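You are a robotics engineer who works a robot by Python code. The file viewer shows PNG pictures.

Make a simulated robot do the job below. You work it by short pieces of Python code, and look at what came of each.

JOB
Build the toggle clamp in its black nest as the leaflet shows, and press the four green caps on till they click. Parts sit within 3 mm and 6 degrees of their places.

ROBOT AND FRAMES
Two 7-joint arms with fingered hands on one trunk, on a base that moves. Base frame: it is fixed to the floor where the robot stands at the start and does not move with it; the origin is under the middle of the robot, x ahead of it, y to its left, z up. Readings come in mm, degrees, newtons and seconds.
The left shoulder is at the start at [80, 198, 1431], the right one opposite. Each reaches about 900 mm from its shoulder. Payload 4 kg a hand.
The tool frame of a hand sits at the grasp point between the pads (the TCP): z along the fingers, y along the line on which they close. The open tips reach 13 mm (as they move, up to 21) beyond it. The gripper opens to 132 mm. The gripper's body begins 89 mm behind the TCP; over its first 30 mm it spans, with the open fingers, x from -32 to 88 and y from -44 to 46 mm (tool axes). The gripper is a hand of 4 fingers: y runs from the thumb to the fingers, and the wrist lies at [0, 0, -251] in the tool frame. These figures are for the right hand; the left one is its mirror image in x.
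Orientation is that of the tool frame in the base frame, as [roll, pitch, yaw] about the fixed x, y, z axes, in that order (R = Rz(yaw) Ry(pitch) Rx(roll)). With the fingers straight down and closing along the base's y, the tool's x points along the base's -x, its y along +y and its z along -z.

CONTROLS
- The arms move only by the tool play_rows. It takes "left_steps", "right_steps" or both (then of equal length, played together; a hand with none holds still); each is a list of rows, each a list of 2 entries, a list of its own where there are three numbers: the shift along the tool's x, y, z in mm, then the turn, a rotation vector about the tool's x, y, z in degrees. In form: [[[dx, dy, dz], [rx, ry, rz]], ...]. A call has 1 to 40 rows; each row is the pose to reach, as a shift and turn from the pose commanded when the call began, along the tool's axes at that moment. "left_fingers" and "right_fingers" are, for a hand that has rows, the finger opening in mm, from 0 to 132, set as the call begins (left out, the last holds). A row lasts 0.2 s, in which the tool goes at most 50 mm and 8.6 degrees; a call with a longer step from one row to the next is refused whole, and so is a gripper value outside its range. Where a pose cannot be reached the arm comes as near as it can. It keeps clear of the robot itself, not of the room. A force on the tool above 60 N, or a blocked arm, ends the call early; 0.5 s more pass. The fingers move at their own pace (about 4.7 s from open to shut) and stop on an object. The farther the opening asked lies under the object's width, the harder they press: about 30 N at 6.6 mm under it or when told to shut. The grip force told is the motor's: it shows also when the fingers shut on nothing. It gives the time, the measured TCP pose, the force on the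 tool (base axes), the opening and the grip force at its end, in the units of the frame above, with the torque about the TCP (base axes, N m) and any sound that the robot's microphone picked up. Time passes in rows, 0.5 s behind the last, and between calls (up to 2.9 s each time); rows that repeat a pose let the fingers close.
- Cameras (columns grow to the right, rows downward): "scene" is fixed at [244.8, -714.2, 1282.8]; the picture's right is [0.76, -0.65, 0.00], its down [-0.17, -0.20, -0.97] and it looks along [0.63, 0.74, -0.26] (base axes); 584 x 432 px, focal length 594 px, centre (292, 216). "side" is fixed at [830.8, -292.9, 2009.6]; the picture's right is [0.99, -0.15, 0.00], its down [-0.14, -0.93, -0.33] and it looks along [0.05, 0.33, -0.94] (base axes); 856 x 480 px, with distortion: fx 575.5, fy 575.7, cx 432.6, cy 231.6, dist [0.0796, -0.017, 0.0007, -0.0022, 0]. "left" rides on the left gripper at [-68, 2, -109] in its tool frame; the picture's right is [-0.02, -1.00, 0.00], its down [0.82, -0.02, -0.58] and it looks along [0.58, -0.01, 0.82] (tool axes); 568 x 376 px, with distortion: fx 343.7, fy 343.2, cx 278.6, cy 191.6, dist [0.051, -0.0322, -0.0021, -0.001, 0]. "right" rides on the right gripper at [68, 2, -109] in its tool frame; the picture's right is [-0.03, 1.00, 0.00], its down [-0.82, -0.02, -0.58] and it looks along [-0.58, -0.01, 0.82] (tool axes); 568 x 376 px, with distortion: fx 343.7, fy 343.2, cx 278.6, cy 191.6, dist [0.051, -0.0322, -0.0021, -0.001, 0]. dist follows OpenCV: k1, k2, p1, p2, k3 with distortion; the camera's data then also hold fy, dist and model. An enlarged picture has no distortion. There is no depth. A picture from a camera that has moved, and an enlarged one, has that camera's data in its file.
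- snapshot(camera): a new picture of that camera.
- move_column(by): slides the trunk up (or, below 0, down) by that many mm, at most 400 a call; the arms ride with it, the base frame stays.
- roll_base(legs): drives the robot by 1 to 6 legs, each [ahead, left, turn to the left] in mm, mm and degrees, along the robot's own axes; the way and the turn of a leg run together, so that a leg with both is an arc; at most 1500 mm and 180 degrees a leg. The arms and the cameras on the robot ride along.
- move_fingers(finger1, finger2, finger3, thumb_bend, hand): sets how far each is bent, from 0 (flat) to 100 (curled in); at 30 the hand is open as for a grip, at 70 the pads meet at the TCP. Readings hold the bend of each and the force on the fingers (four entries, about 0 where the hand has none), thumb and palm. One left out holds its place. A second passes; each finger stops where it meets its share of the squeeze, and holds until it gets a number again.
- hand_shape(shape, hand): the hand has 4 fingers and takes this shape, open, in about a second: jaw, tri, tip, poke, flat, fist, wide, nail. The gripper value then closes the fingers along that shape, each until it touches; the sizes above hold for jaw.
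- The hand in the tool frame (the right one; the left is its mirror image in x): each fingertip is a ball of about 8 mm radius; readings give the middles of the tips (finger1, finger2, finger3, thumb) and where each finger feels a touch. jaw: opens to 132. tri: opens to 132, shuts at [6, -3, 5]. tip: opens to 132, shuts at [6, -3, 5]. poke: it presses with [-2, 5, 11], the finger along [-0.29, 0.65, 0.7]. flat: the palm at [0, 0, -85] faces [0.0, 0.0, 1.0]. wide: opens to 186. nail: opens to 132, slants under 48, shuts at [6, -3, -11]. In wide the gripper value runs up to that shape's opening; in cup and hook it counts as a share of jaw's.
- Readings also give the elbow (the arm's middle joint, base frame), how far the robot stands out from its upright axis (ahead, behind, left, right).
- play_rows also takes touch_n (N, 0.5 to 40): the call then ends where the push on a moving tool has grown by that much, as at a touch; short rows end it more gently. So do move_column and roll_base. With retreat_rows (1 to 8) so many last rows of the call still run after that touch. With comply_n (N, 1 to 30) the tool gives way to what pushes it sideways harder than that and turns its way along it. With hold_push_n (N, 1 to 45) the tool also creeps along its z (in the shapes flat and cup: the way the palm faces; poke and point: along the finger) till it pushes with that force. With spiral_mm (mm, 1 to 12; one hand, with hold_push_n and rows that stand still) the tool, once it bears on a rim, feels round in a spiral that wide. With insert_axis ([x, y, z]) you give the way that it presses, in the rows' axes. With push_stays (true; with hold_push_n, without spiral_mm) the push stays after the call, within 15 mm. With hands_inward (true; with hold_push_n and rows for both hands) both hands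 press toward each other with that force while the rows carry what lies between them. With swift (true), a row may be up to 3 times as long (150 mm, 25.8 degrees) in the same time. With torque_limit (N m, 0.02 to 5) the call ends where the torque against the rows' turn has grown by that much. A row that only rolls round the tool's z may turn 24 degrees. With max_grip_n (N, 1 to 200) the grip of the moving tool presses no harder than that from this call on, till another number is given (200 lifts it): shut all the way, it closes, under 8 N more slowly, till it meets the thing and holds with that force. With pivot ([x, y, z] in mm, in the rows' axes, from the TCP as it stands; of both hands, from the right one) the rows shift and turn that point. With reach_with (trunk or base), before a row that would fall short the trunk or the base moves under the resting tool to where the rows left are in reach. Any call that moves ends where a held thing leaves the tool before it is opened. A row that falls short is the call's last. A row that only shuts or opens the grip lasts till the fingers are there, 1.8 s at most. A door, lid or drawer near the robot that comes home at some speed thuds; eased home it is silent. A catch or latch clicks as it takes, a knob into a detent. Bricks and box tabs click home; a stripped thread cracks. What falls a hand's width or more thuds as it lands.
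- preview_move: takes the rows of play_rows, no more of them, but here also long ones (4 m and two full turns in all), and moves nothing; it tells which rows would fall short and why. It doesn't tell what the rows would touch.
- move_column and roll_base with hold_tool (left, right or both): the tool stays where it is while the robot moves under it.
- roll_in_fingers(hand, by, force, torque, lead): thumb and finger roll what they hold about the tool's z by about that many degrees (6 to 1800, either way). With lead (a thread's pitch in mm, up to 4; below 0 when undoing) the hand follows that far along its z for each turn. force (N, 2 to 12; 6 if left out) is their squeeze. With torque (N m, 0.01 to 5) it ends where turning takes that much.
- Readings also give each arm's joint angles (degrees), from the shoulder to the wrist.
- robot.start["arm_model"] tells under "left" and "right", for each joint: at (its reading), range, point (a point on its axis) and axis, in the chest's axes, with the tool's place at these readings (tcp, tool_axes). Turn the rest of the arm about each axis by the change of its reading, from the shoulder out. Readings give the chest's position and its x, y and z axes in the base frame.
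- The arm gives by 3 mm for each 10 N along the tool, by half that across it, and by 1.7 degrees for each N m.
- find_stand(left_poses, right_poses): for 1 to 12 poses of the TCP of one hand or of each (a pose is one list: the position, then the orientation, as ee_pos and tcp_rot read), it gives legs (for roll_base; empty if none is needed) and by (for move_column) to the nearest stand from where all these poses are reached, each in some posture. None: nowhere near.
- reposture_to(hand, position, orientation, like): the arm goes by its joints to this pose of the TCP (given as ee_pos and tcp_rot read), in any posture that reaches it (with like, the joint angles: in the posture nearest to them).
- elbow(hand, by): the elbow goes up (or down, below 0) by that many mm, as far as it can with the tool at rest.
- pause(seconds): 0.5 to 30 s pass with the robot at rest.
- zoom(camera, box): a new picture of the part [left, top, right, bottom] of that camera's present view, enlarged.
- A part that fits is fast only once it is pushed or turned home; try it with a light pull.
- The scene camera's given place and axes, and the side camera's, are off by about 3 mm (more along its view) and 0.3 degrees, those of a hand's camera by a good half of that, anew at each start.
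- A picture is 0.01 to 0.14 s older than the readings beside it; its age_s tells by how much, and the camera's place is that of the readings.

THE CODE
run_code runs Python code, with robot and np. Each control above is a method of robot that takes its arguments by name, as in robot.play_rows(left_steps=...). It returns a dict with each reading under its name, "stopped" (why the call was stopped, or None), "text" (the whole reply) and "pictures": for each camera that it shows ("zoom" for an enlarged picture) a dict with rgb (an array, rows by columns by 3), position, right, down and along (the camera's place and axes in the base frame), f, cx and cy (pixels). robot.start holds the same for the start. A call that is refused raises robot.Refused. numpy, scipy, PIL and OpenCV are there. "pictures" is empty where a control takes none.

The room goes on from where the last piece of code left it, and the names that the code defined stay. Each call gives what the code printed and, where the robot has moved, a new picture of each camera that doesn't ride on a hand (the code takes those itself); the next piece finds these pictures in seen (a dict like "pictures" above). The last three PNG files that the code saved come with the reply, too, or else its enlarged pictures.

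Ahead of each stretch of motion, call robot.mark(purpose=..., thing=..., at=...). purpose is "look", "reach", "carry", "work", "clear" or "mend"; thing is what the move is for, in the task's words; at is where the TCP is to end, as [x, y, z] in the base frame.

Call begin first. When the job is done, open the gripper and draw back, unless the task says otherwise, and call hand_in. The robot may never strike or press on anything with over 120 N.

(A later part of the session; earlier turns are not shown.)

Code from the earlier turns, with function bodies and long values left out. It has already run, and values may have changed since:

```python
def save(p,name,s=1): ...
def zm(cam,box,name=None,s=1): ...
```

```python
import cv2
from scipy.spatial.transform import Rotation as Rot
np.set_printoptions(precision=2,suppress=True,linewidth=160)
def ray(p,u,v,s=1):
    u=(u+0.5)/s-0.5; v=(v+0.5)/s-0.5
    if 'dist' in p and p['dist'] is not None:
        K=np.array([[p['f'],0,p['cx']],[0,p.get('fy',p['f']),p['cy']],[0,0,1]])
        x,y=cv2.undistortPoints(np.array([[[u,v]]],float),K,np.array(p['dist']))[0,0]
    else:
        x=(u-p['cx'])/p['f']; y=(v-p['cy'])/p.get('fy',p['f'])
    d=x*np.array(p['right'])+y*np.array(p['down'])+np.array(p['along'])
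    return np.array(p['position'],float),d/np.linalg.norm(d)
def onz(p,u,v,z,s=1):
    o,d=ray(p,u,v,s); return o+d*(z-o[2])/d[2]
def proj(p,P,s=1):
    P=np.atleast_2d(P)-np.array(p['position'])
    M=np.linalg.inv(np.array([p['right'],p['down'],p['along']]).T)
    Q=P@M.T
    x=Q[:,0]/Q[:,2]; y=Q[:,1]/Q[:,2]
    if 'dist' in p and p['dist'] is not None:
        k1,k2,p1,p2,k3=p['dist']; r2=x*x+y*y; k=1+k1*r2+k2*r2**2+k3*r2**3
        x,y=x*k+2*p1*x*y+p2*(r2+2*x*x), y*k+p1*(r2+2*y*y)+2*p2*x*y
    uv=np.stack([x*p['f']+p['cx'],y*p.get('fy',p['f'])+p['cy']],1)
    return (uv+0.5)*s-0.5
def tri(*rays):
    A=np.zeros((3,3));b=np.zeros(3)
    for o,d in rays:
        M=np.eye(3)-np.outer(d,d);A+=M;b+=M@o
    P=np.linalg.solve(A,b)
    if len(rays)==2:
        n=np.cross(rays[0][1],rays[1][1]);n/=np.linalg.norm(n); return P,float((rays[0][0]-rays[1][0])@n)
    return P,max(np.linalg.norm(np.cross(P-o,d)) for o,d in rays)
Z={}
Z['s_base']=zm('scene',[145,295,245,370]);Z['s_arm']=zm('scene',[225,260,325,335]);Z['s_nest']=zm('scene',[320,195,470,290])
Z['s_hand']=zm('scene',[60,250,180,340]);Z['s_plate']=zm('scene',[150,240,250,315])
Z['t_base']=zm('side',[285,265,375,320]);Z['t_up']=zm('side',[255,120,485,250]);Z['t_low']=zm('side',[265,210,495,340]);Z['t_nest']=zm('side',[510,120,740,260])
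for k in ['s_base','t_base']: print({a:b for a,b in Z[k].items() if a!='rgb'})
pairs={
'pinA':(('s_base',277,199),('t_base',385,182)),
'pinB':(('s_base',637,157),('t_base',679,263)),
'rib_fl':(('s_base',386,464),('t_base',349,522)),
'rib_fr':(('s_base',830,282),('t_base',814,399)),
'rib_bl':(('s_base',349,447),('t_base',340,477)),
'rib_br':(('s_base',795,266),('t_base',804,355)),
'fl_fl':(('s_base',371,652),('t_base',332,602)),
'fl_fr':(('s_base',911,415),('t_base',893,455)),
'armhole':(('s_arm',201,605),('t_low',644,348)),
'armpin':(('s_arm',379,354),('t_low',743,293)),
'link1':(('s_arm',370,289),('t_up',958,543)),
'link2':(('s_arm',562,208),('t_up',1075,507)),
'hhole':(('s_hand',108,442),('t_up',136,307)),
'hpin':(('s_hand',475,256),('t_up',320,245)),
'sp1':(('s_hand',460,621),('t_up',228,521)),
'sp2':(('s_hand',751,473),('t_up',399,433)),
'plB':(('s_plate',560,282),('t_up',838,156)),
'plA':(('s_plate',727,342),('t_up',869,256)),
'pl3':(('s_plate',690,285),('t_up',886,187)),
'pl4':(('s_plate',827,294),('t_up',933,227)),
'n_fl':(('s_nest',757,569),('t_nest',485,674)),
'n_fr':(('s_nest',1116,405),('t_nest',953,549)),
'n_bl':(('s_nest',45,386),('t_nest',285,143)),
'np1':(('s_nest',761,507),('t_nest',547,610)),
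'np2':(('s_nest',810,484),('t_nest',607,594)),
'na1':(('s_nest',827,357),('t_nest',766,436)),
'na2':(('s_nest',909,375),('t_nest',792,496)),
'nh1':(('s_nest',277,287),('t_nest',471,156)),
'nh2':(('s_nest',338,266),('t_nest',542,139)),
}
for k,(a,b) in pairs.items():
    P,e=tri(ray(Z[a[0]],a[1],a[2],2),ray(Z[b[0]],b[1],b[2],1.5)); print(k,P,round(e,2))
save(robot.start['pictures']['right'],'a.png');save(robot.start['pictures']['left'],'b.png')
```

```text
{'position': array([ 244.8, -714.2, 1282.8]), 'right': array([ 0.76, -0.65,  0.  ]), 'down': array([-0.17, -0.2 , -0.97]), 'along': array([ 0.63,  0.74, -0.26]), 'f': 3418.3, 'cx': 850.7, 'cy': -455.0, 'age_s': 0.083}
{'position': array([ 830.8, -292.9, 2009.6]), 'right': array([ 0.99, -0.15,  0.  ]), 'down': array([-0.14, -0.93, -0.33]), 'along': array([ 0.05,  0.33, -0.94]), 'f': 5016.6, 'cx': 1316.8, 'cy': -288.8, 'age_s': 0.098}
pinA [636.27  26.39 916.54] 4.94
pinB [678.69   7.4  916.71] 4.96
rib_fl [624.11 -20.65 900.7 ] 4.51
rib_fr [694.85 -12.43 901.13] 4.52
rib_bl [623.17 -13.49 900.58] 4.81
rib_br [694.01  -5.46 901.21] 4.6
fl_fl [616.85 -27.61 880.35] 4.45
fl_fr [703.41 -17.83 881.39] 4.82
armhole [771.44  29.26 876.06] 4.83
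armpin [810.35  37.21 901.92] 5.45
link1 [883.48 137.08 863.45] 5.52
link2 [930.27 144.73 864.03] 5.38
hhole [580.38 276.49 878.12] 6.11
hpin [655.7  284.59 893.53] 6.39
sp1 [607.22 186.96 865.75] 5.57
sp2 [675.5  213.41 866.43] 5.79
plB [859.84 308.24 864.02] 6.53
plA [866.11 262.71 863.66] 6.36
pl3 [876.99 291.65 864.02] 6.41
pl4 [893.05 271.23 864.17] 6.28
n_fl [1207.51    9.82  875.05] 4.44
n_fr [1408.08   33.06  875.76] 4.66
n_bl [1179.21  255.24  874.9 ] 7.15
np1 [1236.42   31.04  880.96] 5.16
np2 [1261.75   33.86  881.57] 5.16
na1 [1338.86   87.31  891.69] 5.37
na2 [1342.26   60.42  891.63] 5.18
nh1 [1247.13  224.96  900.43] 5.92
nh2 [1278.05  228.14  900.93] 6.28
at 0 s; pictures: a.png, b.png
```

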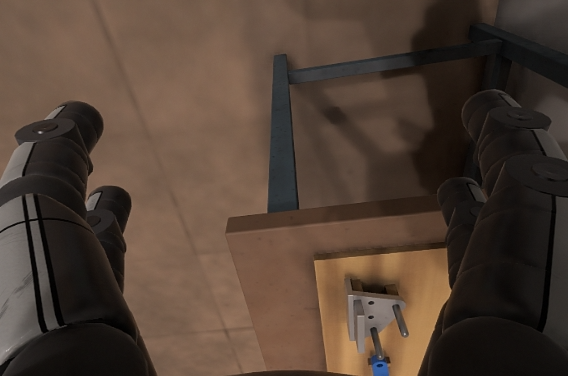

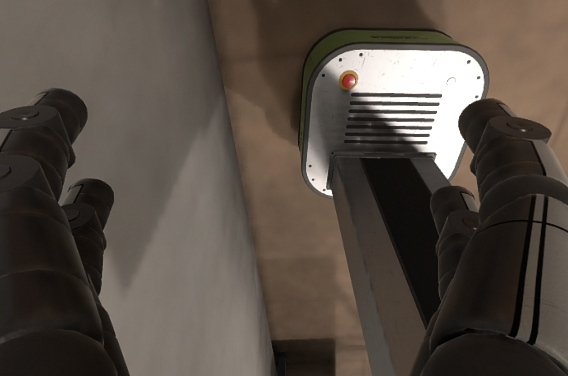

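```python
S=robot.start['pictures']
for n,(u,v) in {'corner_nl':(285,386),'corner_fl':(232,97),'edge':(855,232),'leafL':(451,132),'leafR':(627,96)}.items(): print(n,onz(S['side'],u,v,850))
print('corner from right cam',tri(ray(S['side'],285,386),ray(S['right'],226,233)))
print('corner from scene',tri(ray(S['scene'],175,385),ray(S['side'],297,333)),tri(ray(S['scene'],175,385),ray(S['right'],314,260)))
for n,(u,v,z) in {'basefront':(233,375,200),'baseright':(140,466,250),'baseleft':(170,298,250),'leg':(357,388,0),'leg2':(688,296,0),'leg3':(780,272,0)}.items(): print(n,onz(S['side'],u,v,z))
zm('side',[0,200,420,480],'a.png',1.5)
zm('side',[0,20,300,210],'b.png',1.5)
zm('scene',[0,200,200,400],'c.png',2)
```

```text
corner_nl [ 562.91 -160.82  850.  ]
corner_fl [487.14 500.24 850.  ]
edge [1756.15  -23.16  850.  ]
leafL [969.   338.75 850.  ]
leafR [1383.78  367.98  850.  ]
corner from right cam (array([ 558.85, -158.05,  831.55]), 1.3941825815318125)
corner from scene (array([591.85, -62.64, 853.06]), 2.3165314000612893) (array([588.64, -61.98, 850.33]), -7.576752147625342)
basefront [261.36 -29.58 200.  ]
baseright [  23.67 -239.59  250.  ]
baseleft [ 97.32 224.2  250.  ]
leg [ 602.67 -108.46    0.  ]
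leg2 [1788.71   31.22    0.  ]
leg3 [2127.99   69.58    0.  ]
at 0 s; pictures: a.png, b.png, c.png
```

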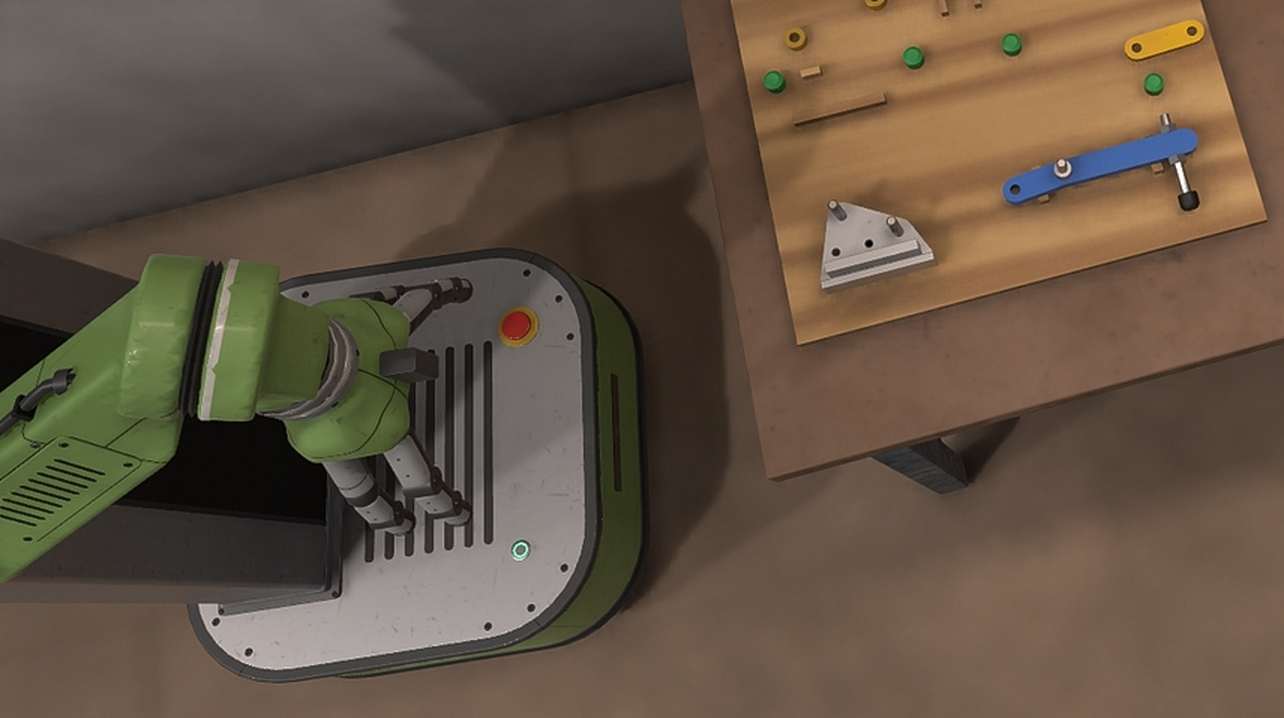

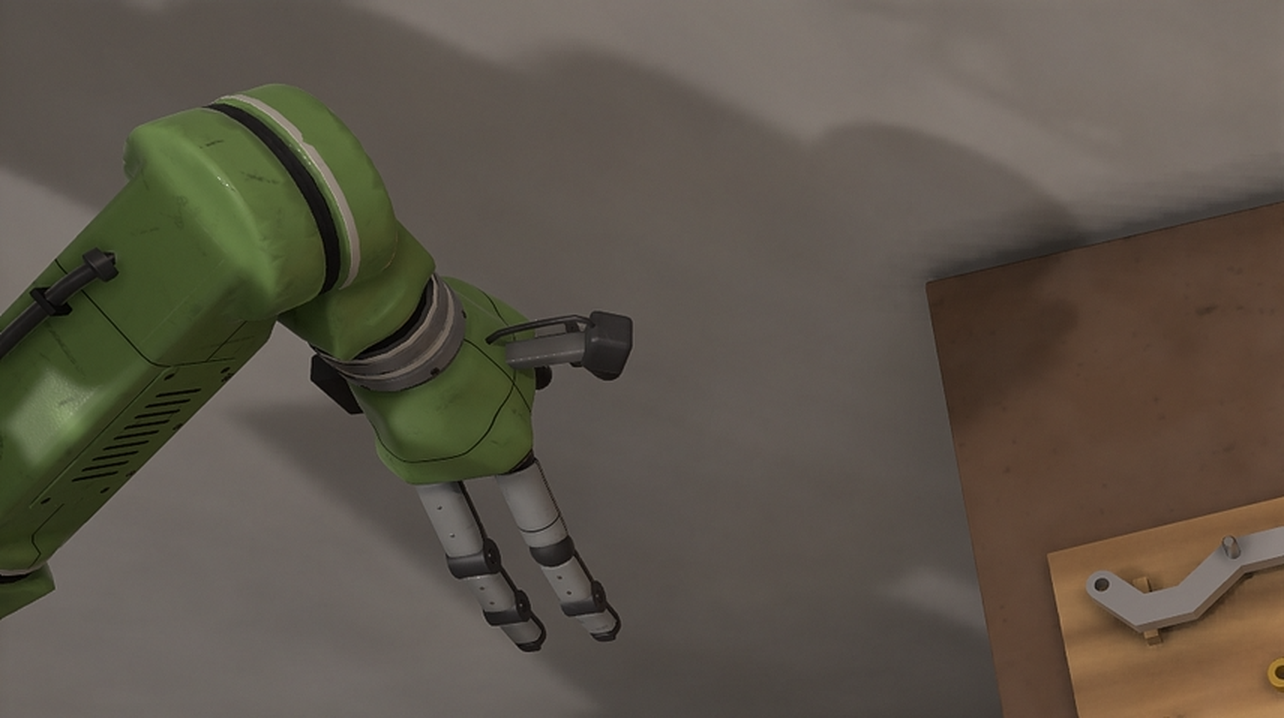

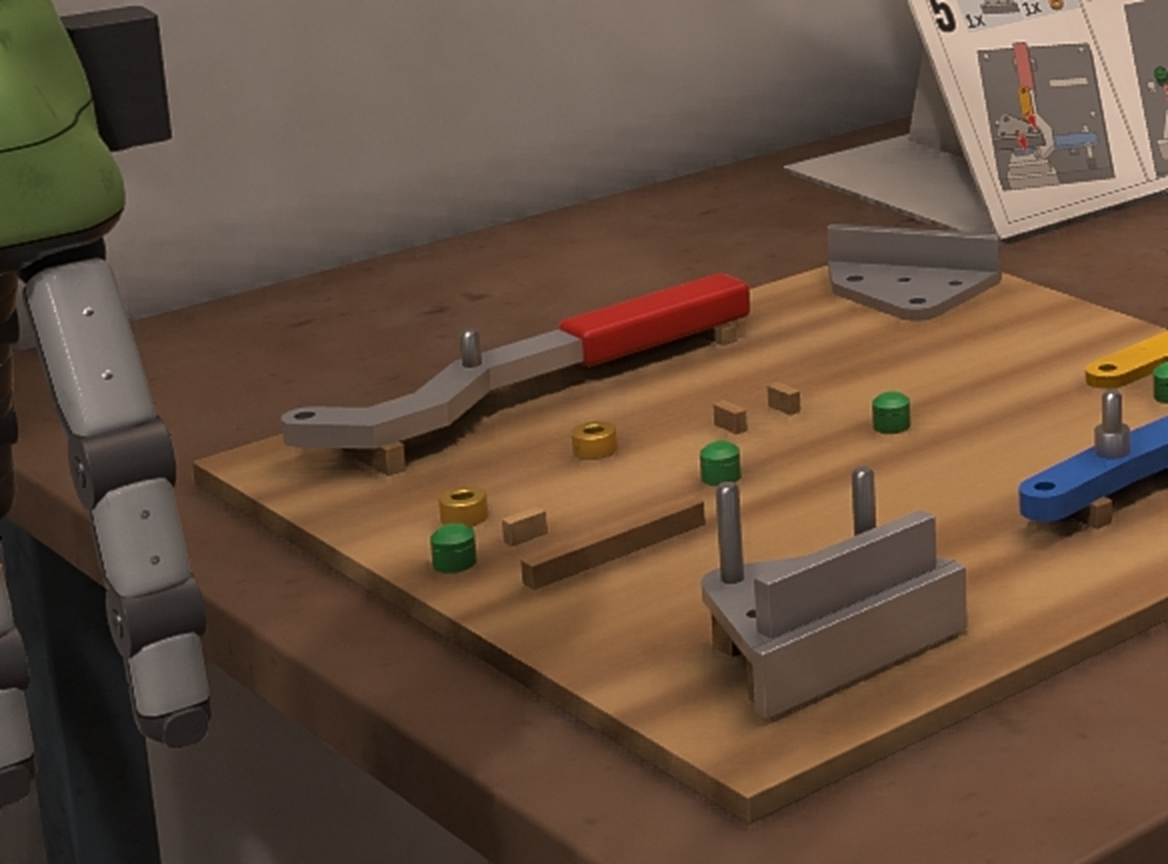

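```python
from scipy.optimize import least_squares
AM=robot.start['arm_model']
def fk(q,side='left'):
    m=AM[side];R=np.eye(3);t=np.zeros(3);pts=[]
    for i in range(7):
        a=np.array(m['axis'][i]);a=a/np.linalg.norm(a);p=np.array(m['point'][i])
        pts.append(R@p+t)
        Ri=Rot.from_rotvec(a*np.radians(q[i]-m['at'][i])).as_matrix()
        t=t+R@(p-Ri@p);R=R@Ri
    return R@np.array(m['tcp'])+t,R@np.array(m['tool_axes']).T,np.array(pts)
def Rpsi(psi):  # left hand down, camera side at azimuth psi (world)
    return Rot.from_euler('xyz',[180,0,180+psi],degrees=True).as_matrix()
q0=np.array(AM['left']['at'])
for pitch in [24,15,5,-5,-15,-30]:
    q=q0.copy();q[0]=0;q[3]+=pitch-24.36
    def f(w):
        qq=q.copy();qq[4:]=w;return Rot.from_matrix(fk(qq)[1]@Rpsi(0).T).as_rotvec()
    print(pitch,least_squares(f,[50,-130,150]).x)
TH=6.6;O=np.array([560,-159.]);RT=Rot.from_euler('z',TH,degrees=True).as_matrix()
def T2W(u,v,z=0): return RT@np.array([u,v,z],float)+np.array([*O,0])
def W2T(P): return (np.array(P,float)-np.array([*O,0]))@RT
def pose(u,v,z,psi): return list(T2W(u,v,z))+[180,0,((180+psi+TH)+180)%360-180]
PS=[pose(115,134,895,0),pose(191,430,878,0),pose(65,303,868,0),pose(381,423,878,-45),pose(706,141,900,0),pose(741,225,900,90),pose(310,170,875,0)]
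print(robot.find_stand(left_poses=PS))
```

```text
24 [  62.83 -151.17  152.82]
15 [  48.85 -132.75  138.84]
5 [  39.1  -116.74  129.08]
-5 [  31.98 -102.56  121.96]
-15 [ 26.33 -89.34 116.31]
-30 [ 19.5  -70.54 109.48]
{'stopped': None, 'text': 'legs: [[825.0, -375.0, 0.0], [0.0, 0.0, 30.0]]\nby: -100.0', 'legs': [[825.0, -375.0, 0.0], [0.0, 0.0, 30.0]], 'by': -100.0, 'pictures': {}}
at 0 s; pictures: scene, side
```

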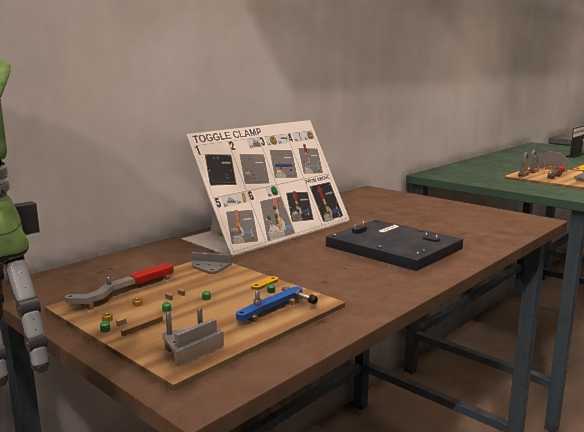

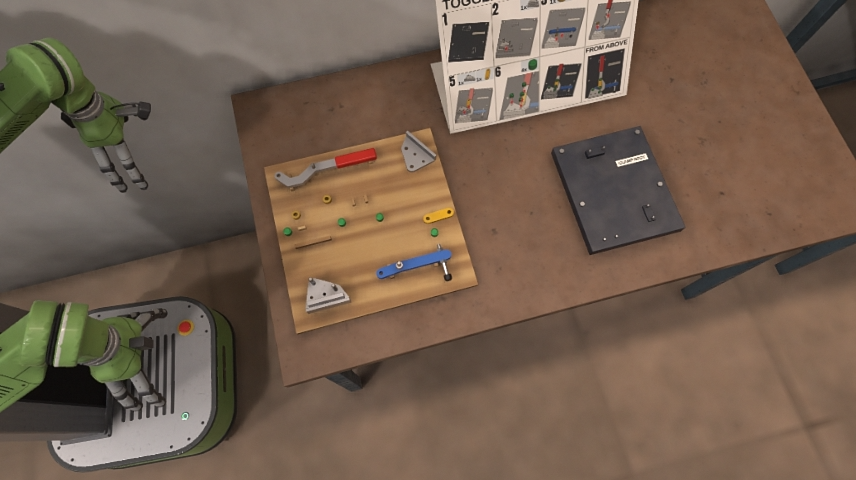

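```python
Z['r0_base']=zm('right',[305,245,455,376],'a.png',2)
zz=zm('side',[0,200,420,480])
for uv in [(942,493),(969,482)]: print('leg foot',W2T(onz(zz,*uv,0,1.5)))
for uv in [(274,55),(287,55)]: print('leg foot r',W2T(onz(S['right'],*uv,0)))
print('estop',tri(ray(zz,516,324,1.5),ray(S['left'],349,81)))
for uv in [(490,248),(545,258),(580,285),(594,330),(603,520),(590,580),(560,622),(510,645),(290,682),(225,665),(190,625)]: print(onz(zz,*uv,310,1.5))
for uv in [(605,290),(640,335),(650,540),(625,605),(545,645)]: print(onz(zz,*uv,50,1.5))
```

```text
leg foot [30.66 40.67  0.  ]
leg foot [67.57 44.95  0.  ]
leg foot r [24.49 39.83  0.  ]
leg foot r [29.98 79.32  0.  ]
estop (array([142.05, 129.24, 252.79]), 1.6583173527063404)
[134.92 209.03 310.  ]
[197.66 187.59 310.  ]
[236.82 149.73 310.  ]
[251.22  95.2  310.  ]
[ 254.91 -115.34  310.  ]
[ 239.14 -175.79  310.  ]
[ 206.27 -213.85  310.  ]
[ 153.23 -229.06  310.  ]
[ -76.6  -231.13  310.  ]
[-145.25 -203.8   310.  ]
[-184.23 -157.61  310.  ]
[178.47 205.74  50.  ]
[221.91 138.93  50.  ]
[ 224.27 -121.26   50.  ]
[ 190.56 -193.89   50.  ]
[  91.98 -225.73   50.  ]
at 0 s; pictures: a.png
```

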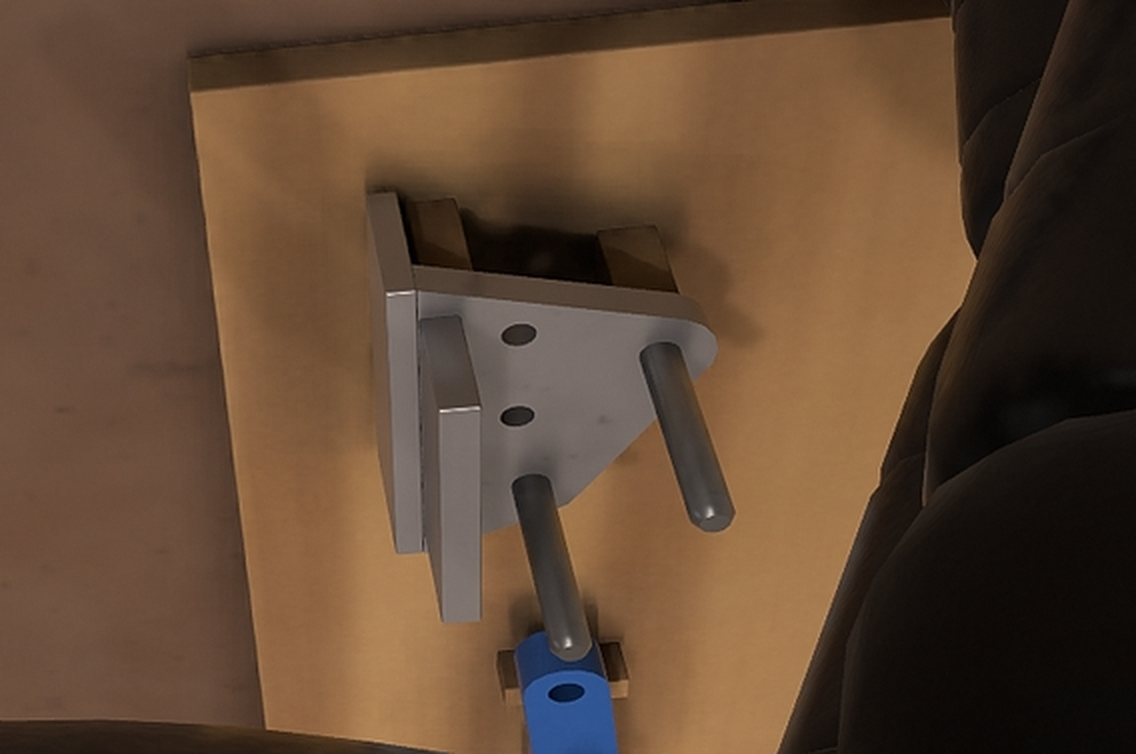

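```python
def zat(cam,P,w,name=None,s=1,pic=None):
    p=pic if pic is not None else (S[cam] if cam in('side','scene') else robot.snapshot(camera=cam)['pictures'][cam])
    H,W=p['rgb'].shape[:2];u,v=proj(p,P)[0];h=w*H/W
    l=int(round(np.clip(u-w/2,0,W-w)));t=int(round(np.clip(v-h/2,0,H-h)))
    return zm(cam,[l,t,int(l+w),int(min(H,round(t+h)))],name,s)
Z['t_hand']=zat('side',[685,250,870],142,'a.png',1.5)
Z['t_arm']=zat('side',[860,80,870],150,'b.png',1.5)
Z['t_plate']=zat('side',[830,230,865],190,'c.png',1.5)
Z['t_caps']=zat('side',[690,170,865],142)
Z['t_n1']=zat('side',[1300,55,880],142)
Z['t_n2']=zat('side',[1280,220,880],142)
Z['s_n1']=zat('scene',[1290,55,880],97)
Z['s_n2']=zat('scene',[1260,210,880],97)
Z['s_all']=zm('scene',[30,170,360,410]);Z['t_all']=zm('side',[170,115,570,340])
```

```text
at 0 s; pictures: a.png, b.png, c.png
```

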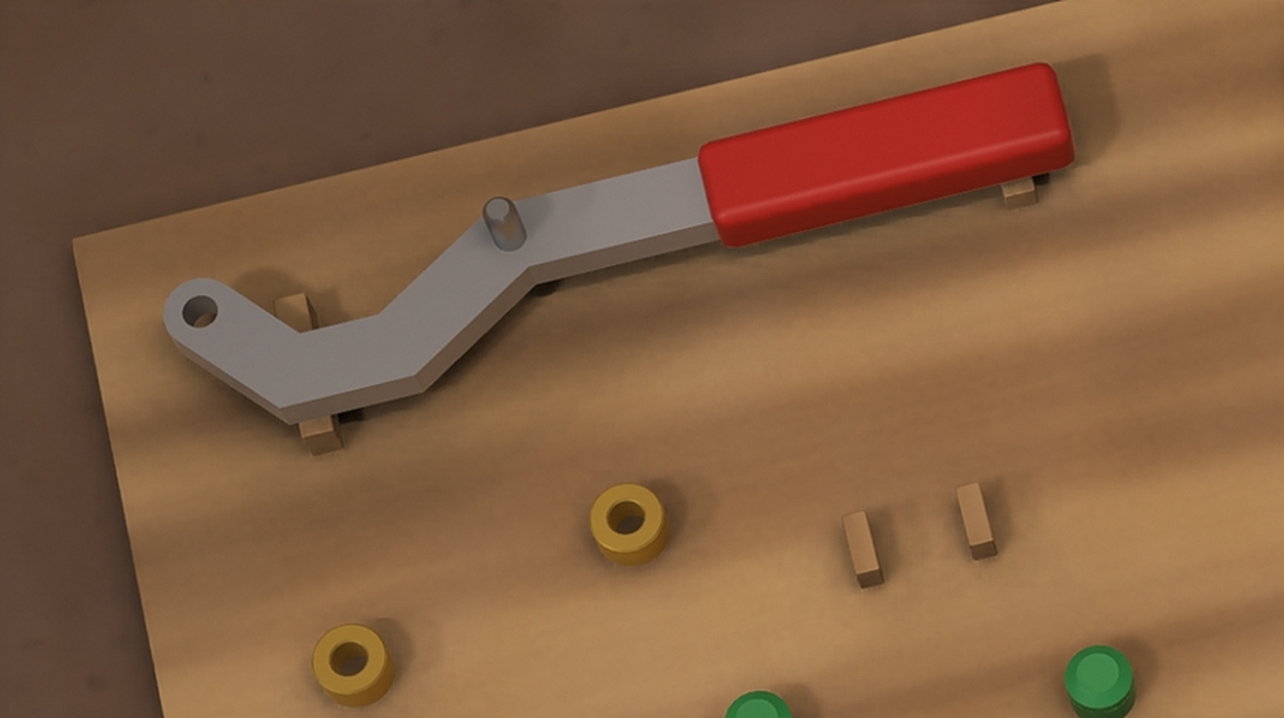

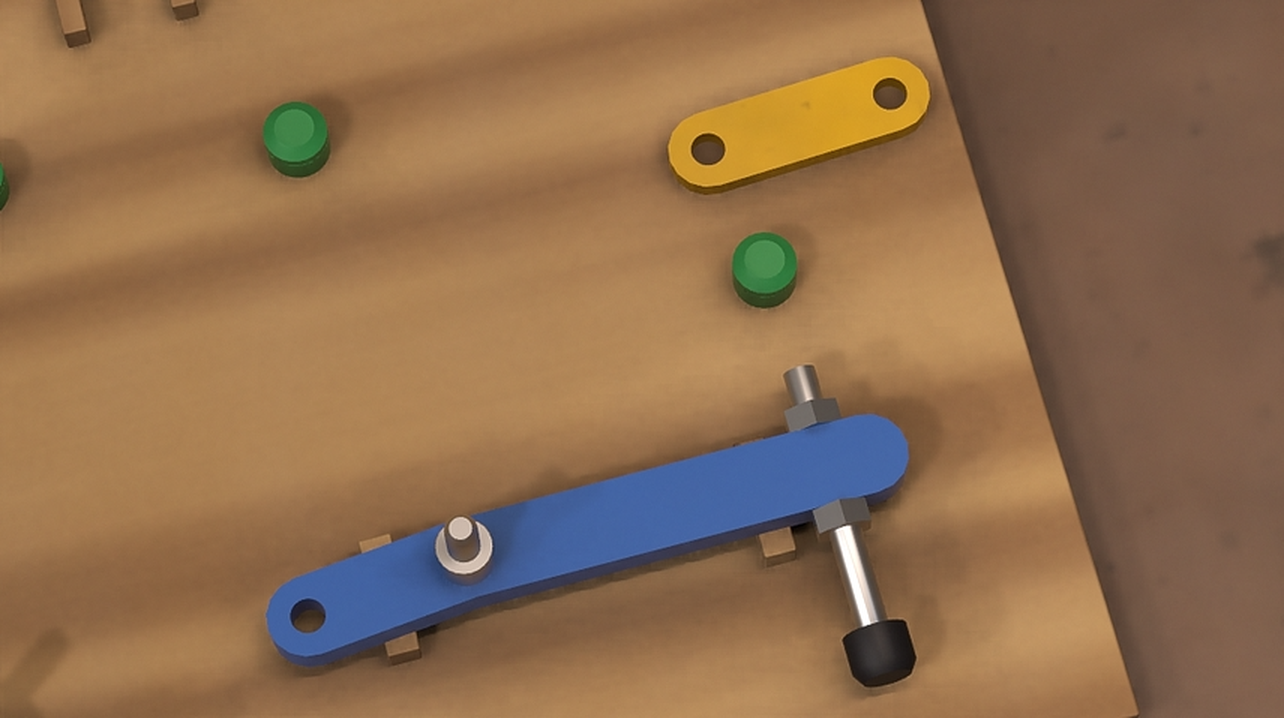

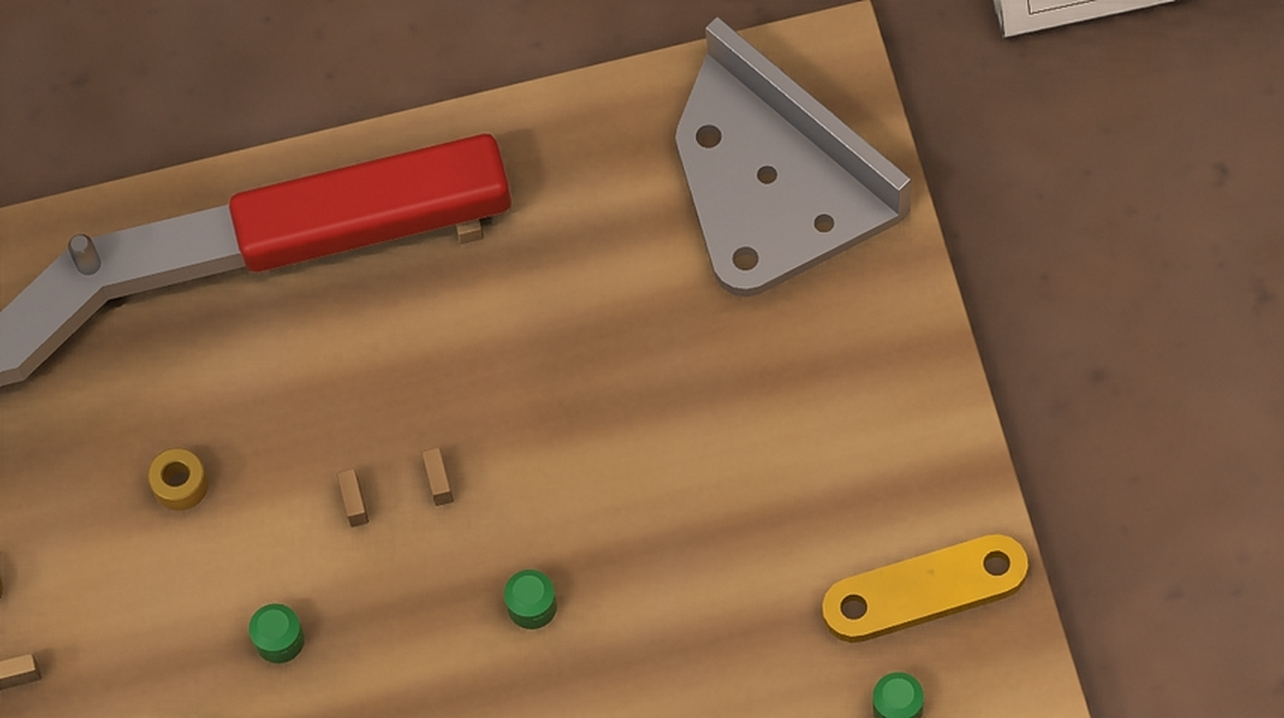

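```python
save(Z['t_n1'],'a.png',1.5);save(Z['s_n1'],'b.png',2);save(Z['t_n2'],'c.png',1.5)
```

```text
at 0 s; pictures: a.png, b.png, c.png
```

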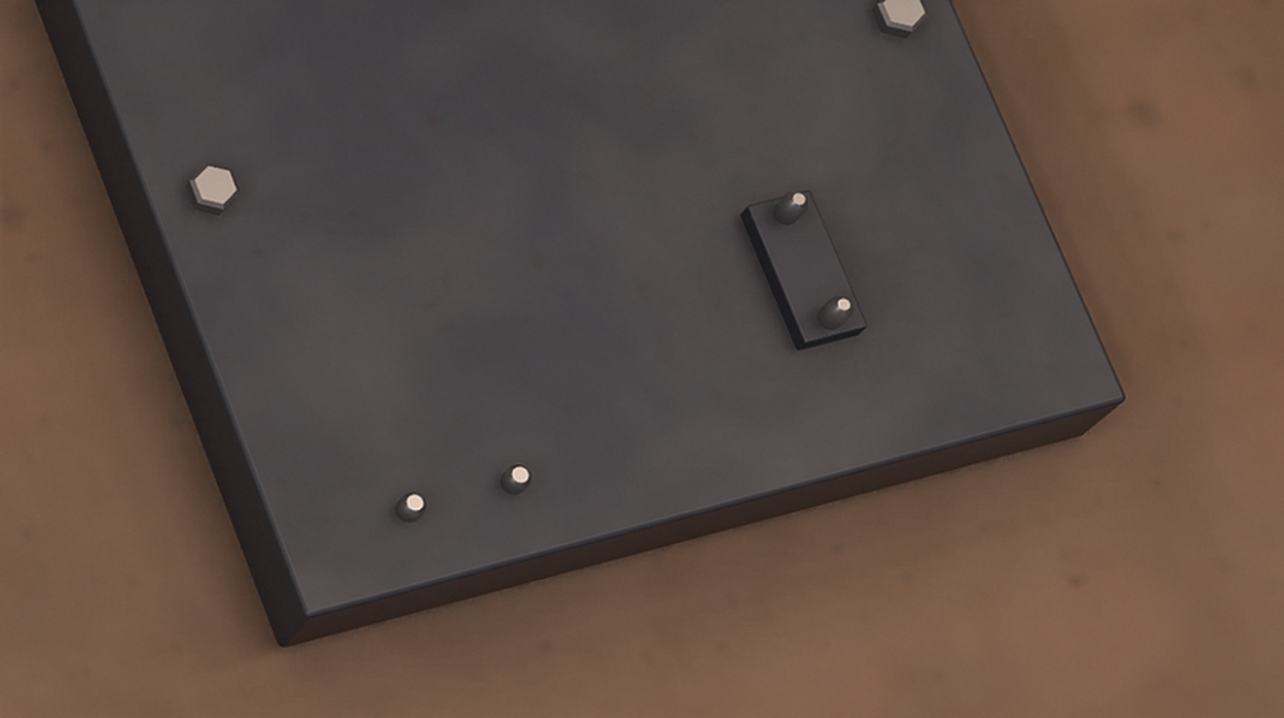

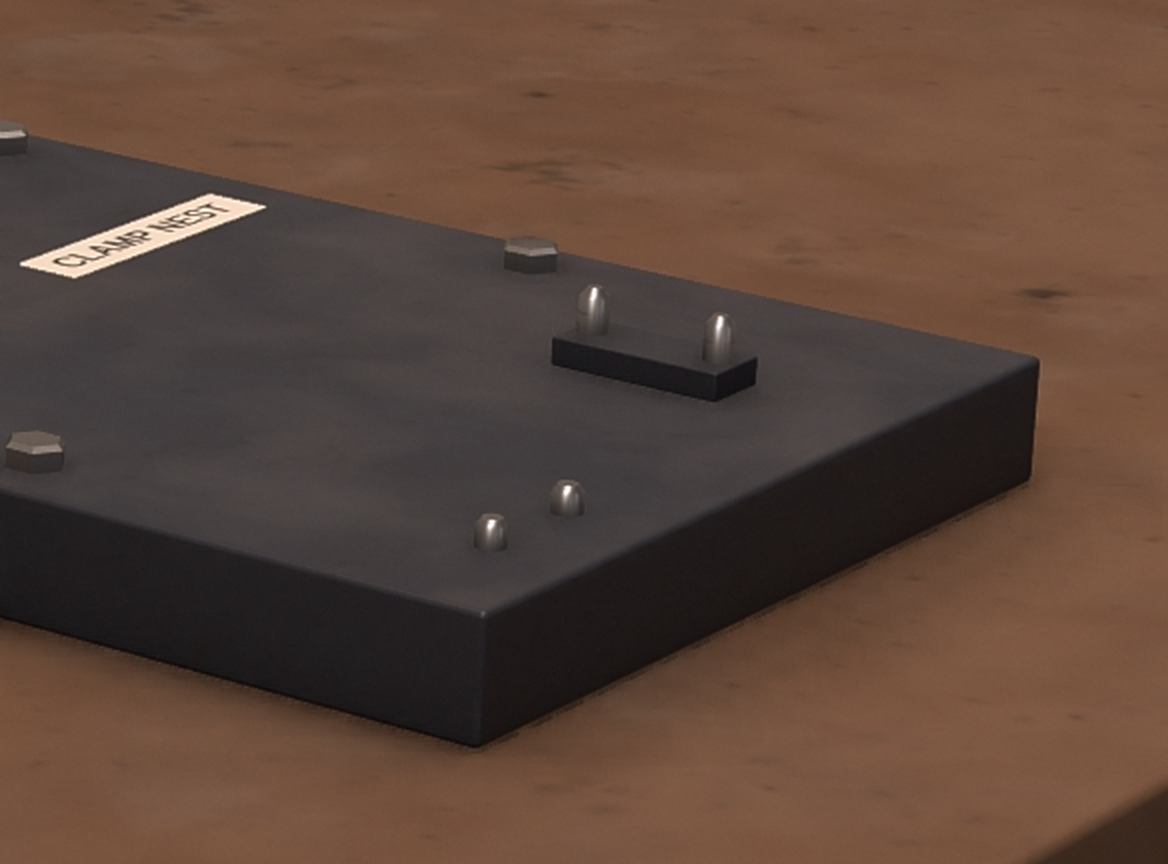

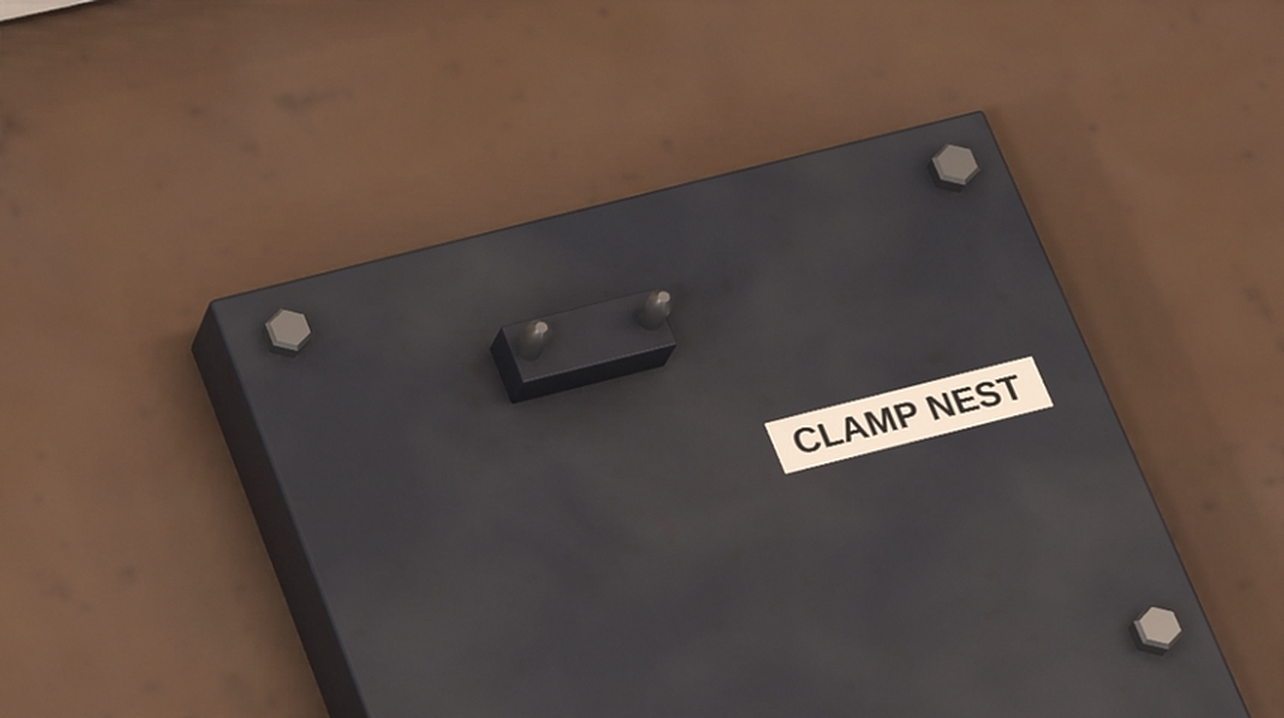

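```python
w1=T2W(-255,-280)[:2];w2=T2W(485,-290)[:2];th=np.radians(51.6)
V=np.array([[np.sin(th),-(1-np.cos(th))],[1-np.cos(th),np.sin(th)]])/th
l2=np.linalg.solve(V,w2-w1);print(w1,w2,l2)
robot.mark(purpose='reach',thing='parts of the toggle clamp',at=[float(x) for x in T2W(509,168,1002)])
r=robot.roll_base(legs=[[float(w1[0]),float(w1[1]),0],[float(l2[0]),float(l2[1]),51.6]]);print(r['text'])
last=r
```

```text
[ 338.87 -466.45] [1075.12 -391.33] [ 719.62 -261.55]
time: 7.6
left_ee_pos: [1037.2, 76.9, 1003.2]
left_tcp_rot: [-179.9, 0.1, -126.9]
left_contact_force: [-0.3, 0.4, 0.1]
left_torque: [-0.02, -0.01, -0.01]
left_finger_gap: 131.9
left_grasp_force: 0.2
left_shape: jaw
left_bend: [30.0, 30.0, 30.0, 30.0]
left_finger forces: [0.0, 0.0, 0.0, 0.0, 0.0, 0.0]
left_fingertips: [[-18.0, 74.0, 5.6], [18.2, 73.7, 5.4], [17.6, -73.2, 5.4], [-17.7, -73.5, 4.9]]
left_joint angles: [22.6, -40.3, 63.0, 91.6, 63.2, -151.8, 130.6]
left_elbow: [964.2, -207.0, 1160.5]
right_ee_pos: [1376.5, -136.4, 1002.6]
right_tcp_rot: [-179.9, 0.1, -126.7]
right_contact_force: [0.6, -0.1, 0.4]
right_torque: [0.02, -0.02, 0.02]
right_finger_gap: 131.9
right_grasp_force: 0.1
right_shape: jaw
right_bend: [30.0, 30.0, 30.0, 30.0]
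right_finger forces: [0.1, 0.0, 0.0, 0.0, 0.1, 0.0]
right_fingertips: [[18.2, 74.8, 5.1], [-17.5, 73.4, 4.9], [-18.4, -73.4, 4.8], [18.3, -73.7, 4.8]]
right_joint angles: [-19.3, -33.9, 63.1, 85.0, 63.1, -151.6, -7.6]
right_elbow: [1286.1, -416.3, 1160.8]
trunk travel left (down, up): [-840.0, 0.0]
robot x, y, heading: [1076.9, -381.9, 53.0]
stands out: [435.0, 275.0, 391.0, 298.0]
chest position: [1075.6, -378.9, 1430.2]
chest axes: [[0.6002, 0.7998, 0.0003], [-0.7998, 0.6002, -0.0008], [-0.0008, 0.0003, 1.0]]
cut short: leg 2
at 8 s; pictures: scene, side
```

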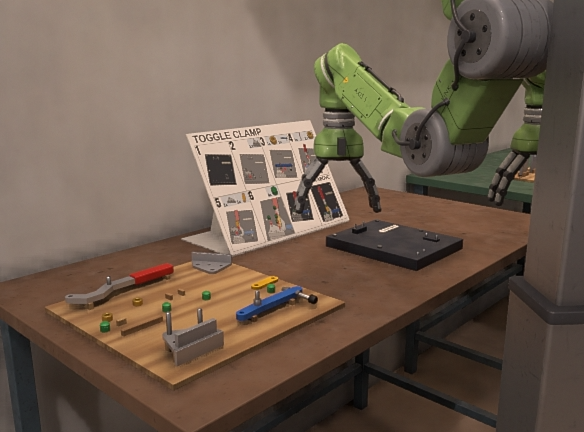

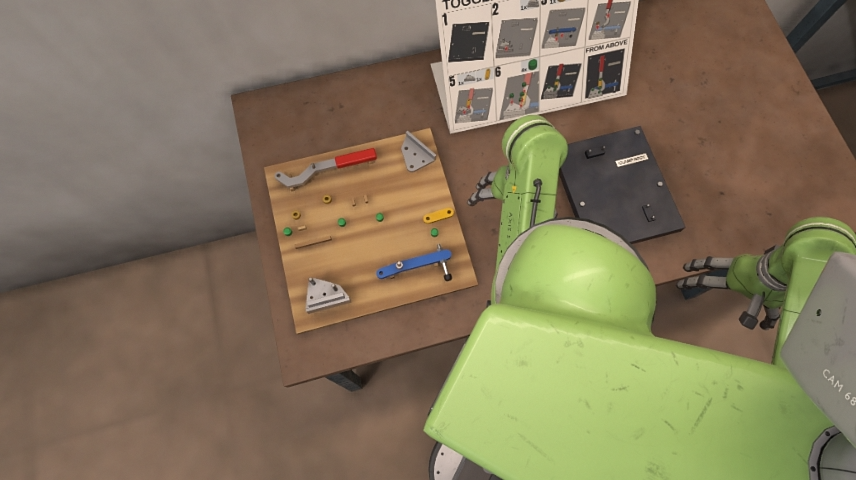

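```python
print(r['stopped'],[k for k in r if k not in robot.start])
from scipy.interpolate import CubicSpline,PchipInterpolator
from scipy.ndimage import gaussian_filter1d
def cur(r=None):
    r=r or last
    return np.array(r['left_ee_pos'],float),Rot.from_euler('xyz',r['left_tcp_rot'],degrees=True).as_matrix()
def psi_of(R): return np.degrees(np.arctan2(-R[1,0],-R[0,0]))-TH
def RP(psi): return Rpsi(psi+TH)
def show(r):
    p,R=cur(r)
    print('t',r['time'],'T',W2T(p),'psi %.2f'%psi_of(R),'tilt',np.degrees(R[:,2]@RT)[:2],'F',np.array(r['left_contact_force'])@RT,'M',np.array(r['left_torque'])@RT,'gap',r['left_finger_gap'],'grip',r['left_grasp_force'],'stop',r['stopped'])
    print('  tips',r['left_fingertips'],'ff',r['left_finger forces'],'q',r['left_joint angles'])
    ex=[l for l in r['text'].split('\n') if l.split(':')[0] not in robot.start]
    if ex: print('  ',ex)
CMD=list(cur())
def rows_from(poses):
    p0,R0=CMD
    return [[[float(x) for x in R0.T@(p-p0)],[float(x) for x in Rot.from_matrix(R0.T@R).as_rotvec(degrees=True)]] for p,R in poses]
def path(wps,R1=None,v=42,w=7.8,blend=15,rot_span=(0,1),nmin=1):
    # wps in table frame; smooth polyline, eased in and out
    p0,R0=CMD; R1=R0 if R1 is None else R1
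    P=np.array([p0]+[T2W(*x) for x in wps]);d=np.r_[0,np.cumsum(np.linalg.norm(np.diff(P,axis=0),axis=1)+1e-6)]
    N=600;s=np.linspace(0,d[-1],N);Q=np.stack([np.interp(s,d,P[:,i]) for i in range(3)],1)
    if len(wps)>1:
        E=np.r_[2*Q[0]-Q[:0:-1],Q,2*Q[-1]-Q[-2::-1]];Q=gaussian_filter1d(E,blend/d[-1]*N,axis=0)[N-1:2*N-1]
    rv=Rot.from_matrix(R1@R0.T).as_rotvec();ang=np.degrees(np.linalg.norm(rv))
    a=np.clip((s/d[-1]-rot_span[0])/(rot_span[1]-rot_span[0]),0,1)
    c=np.r_[0,np.cumsum(np.maximum(np.linalg.norm(np.diff(Q,axis=0),axis=1)/v,np.diff(a)*ang/w)+1e-9)]
    n=nmin
    while True:
        sp=np.minimum(1,np.minimum(np.arange(1,n+1),np.arange(n,0,-1))/2.5)
        if sp.sum()>=c[-1]:break
        n+=1
    t=np.cumsum(sp)/sp.sum()*c[-1]
    return [(np.array([np.interp(x,c,Q[:,i]) for i in range(3)]),Rot.from_rotvec(rv*np.interp(x,c,a)).as_matrix()@R0) for x in t]
def play(poses,fingers=None,**kw):
    global last,CMD
    if fingers is not None: kw['left_fingers']=float(fingers)
    r=robot.play_rows(left_steps=rows_from(poses),**kw);last=r
    if r['stopped'] or 'hold_push_n' in kw or 'comply_n' in kw: CMD=list(cur(r))
    else: CMD=list(poses[-1])
    show(r);print('  cmd',W2T(CMD[0]),'%.2f'%psi_of(CMD[1]));return r
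def go(wps,psi=None,fingers=None,v=42,w=7.8,blend=15,rot_span=(0,1),nmin=1,R=None,**kw):
    return play(path(wps,R if R is not None else (None if psi is None else RP(psi)),v,w,blend,rot_span,nmin),fingers,**kw)
def prev(poses): print(robot.preview_move(left_steps=rows_from(poses))['text'])
def snap(cam='left',name=None,s=2):
    p=robot.snapshot(camera=cam)['pictures'][cam]
    if name: save(p,name,s)
    return p
Z['r1']=snap('right','b.png');Z['r1']['r']=last
ps=path([(330,220,1005),(103,134,1020)],RP(0),blend=50);print(len(ps));prev(ps)
```

```text
None ['cut short']
12
every row is in reach
left fingertips at the last pose, as now bent (base frame): [[656.0, 61.0, 1016.0], [620.0, 57.0, 1016.0], [637.0, -90.0, 1016.0], [673.0, -86.0, 1016.0]]
at 8 s; pictures: scene, side, b.png
```

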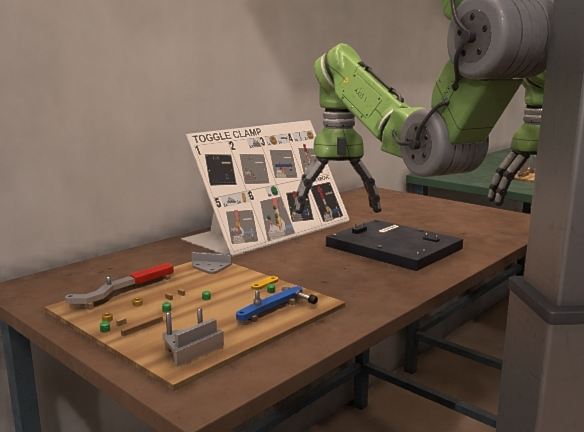

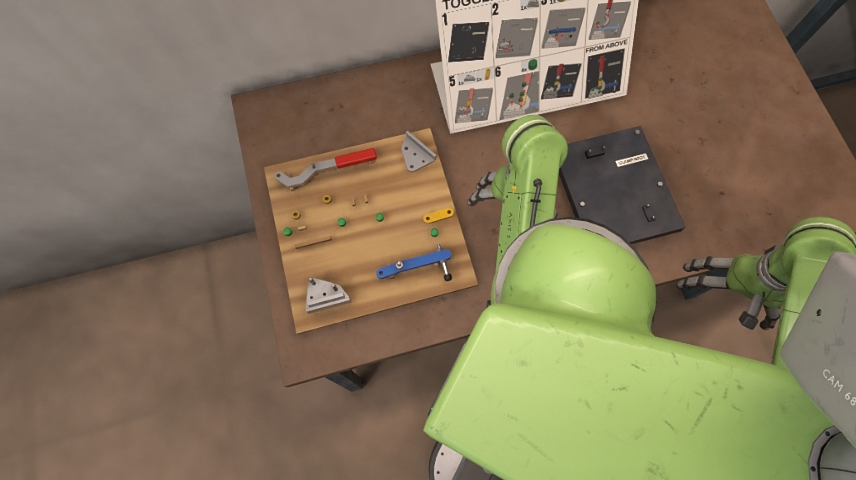

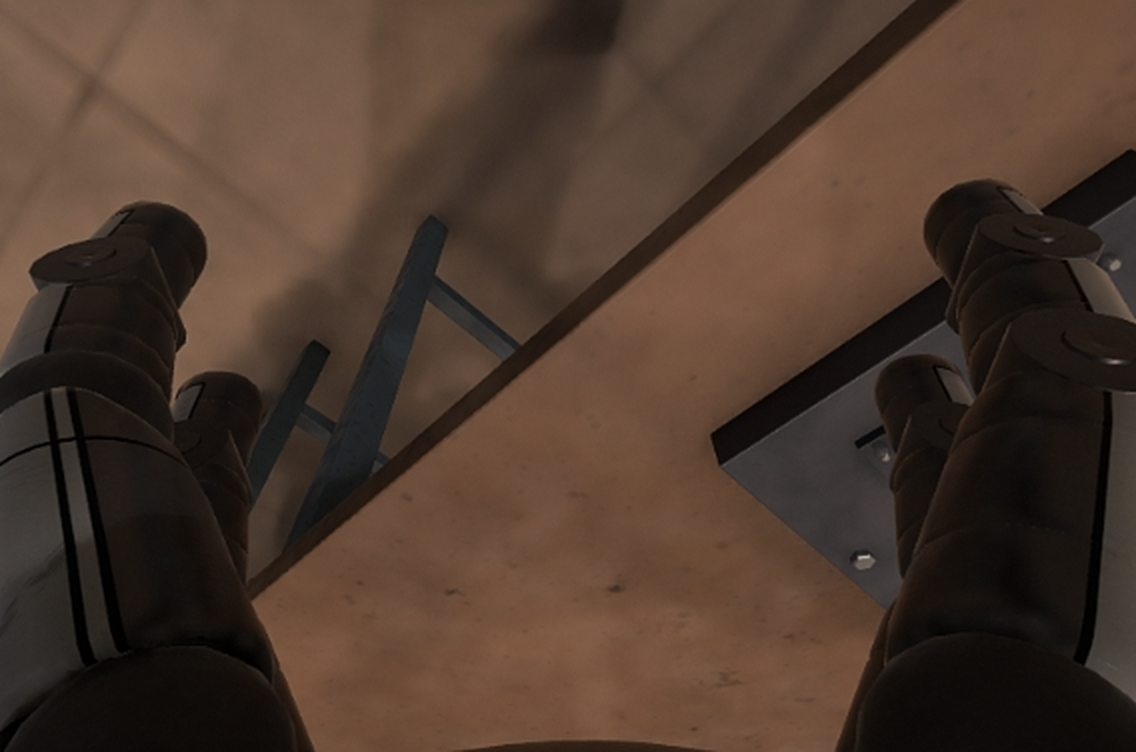

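```python
Z['r1a']=zm('right',[340,190,480,300]);Z['r1b']=zm('right',[468,70,568,150]);Z['r1a']['r']=Z['r1b']['r']=last
robot.mark(purpose='reach',thing='base bracket with the two pins',at=[float(x) for x in T2W(103,134,898)])
r=go([(330,215,1005),(103,134,1015)],0,fingers=40,blend=50)
Z['l1']=snap('left','a.png');Z['l1']['r']=last
```

```text
t 10.5 T [ 101.43  135.34 1015.3 ] psi -0.20 tilt [-0.  -0.1] F [-0.51 -0.04 -0.1 ] M [-0.01 -0.04  0.01] gap 39.9 grip 0.1 stop None
  tips [[-18.2, 27.2, 4.8], [17.6, 27.2, 4.8], [18.0, -26.8, 4.3], [-17.6, -28.5, 6.2]] ff [0.0, 0.1, 0.1, 0.0, 0.0, 0.1] q [97.2, -24.0, 67.9, 68.6, 59.8, -147.6, 6.1]
   ["left joints allow a turn about the tool's z of: [190.0, -180.0]"]
  cmd [ 103.  134. 1015.] -0.00
at 10 s; pictures: scene, side, a.png
```

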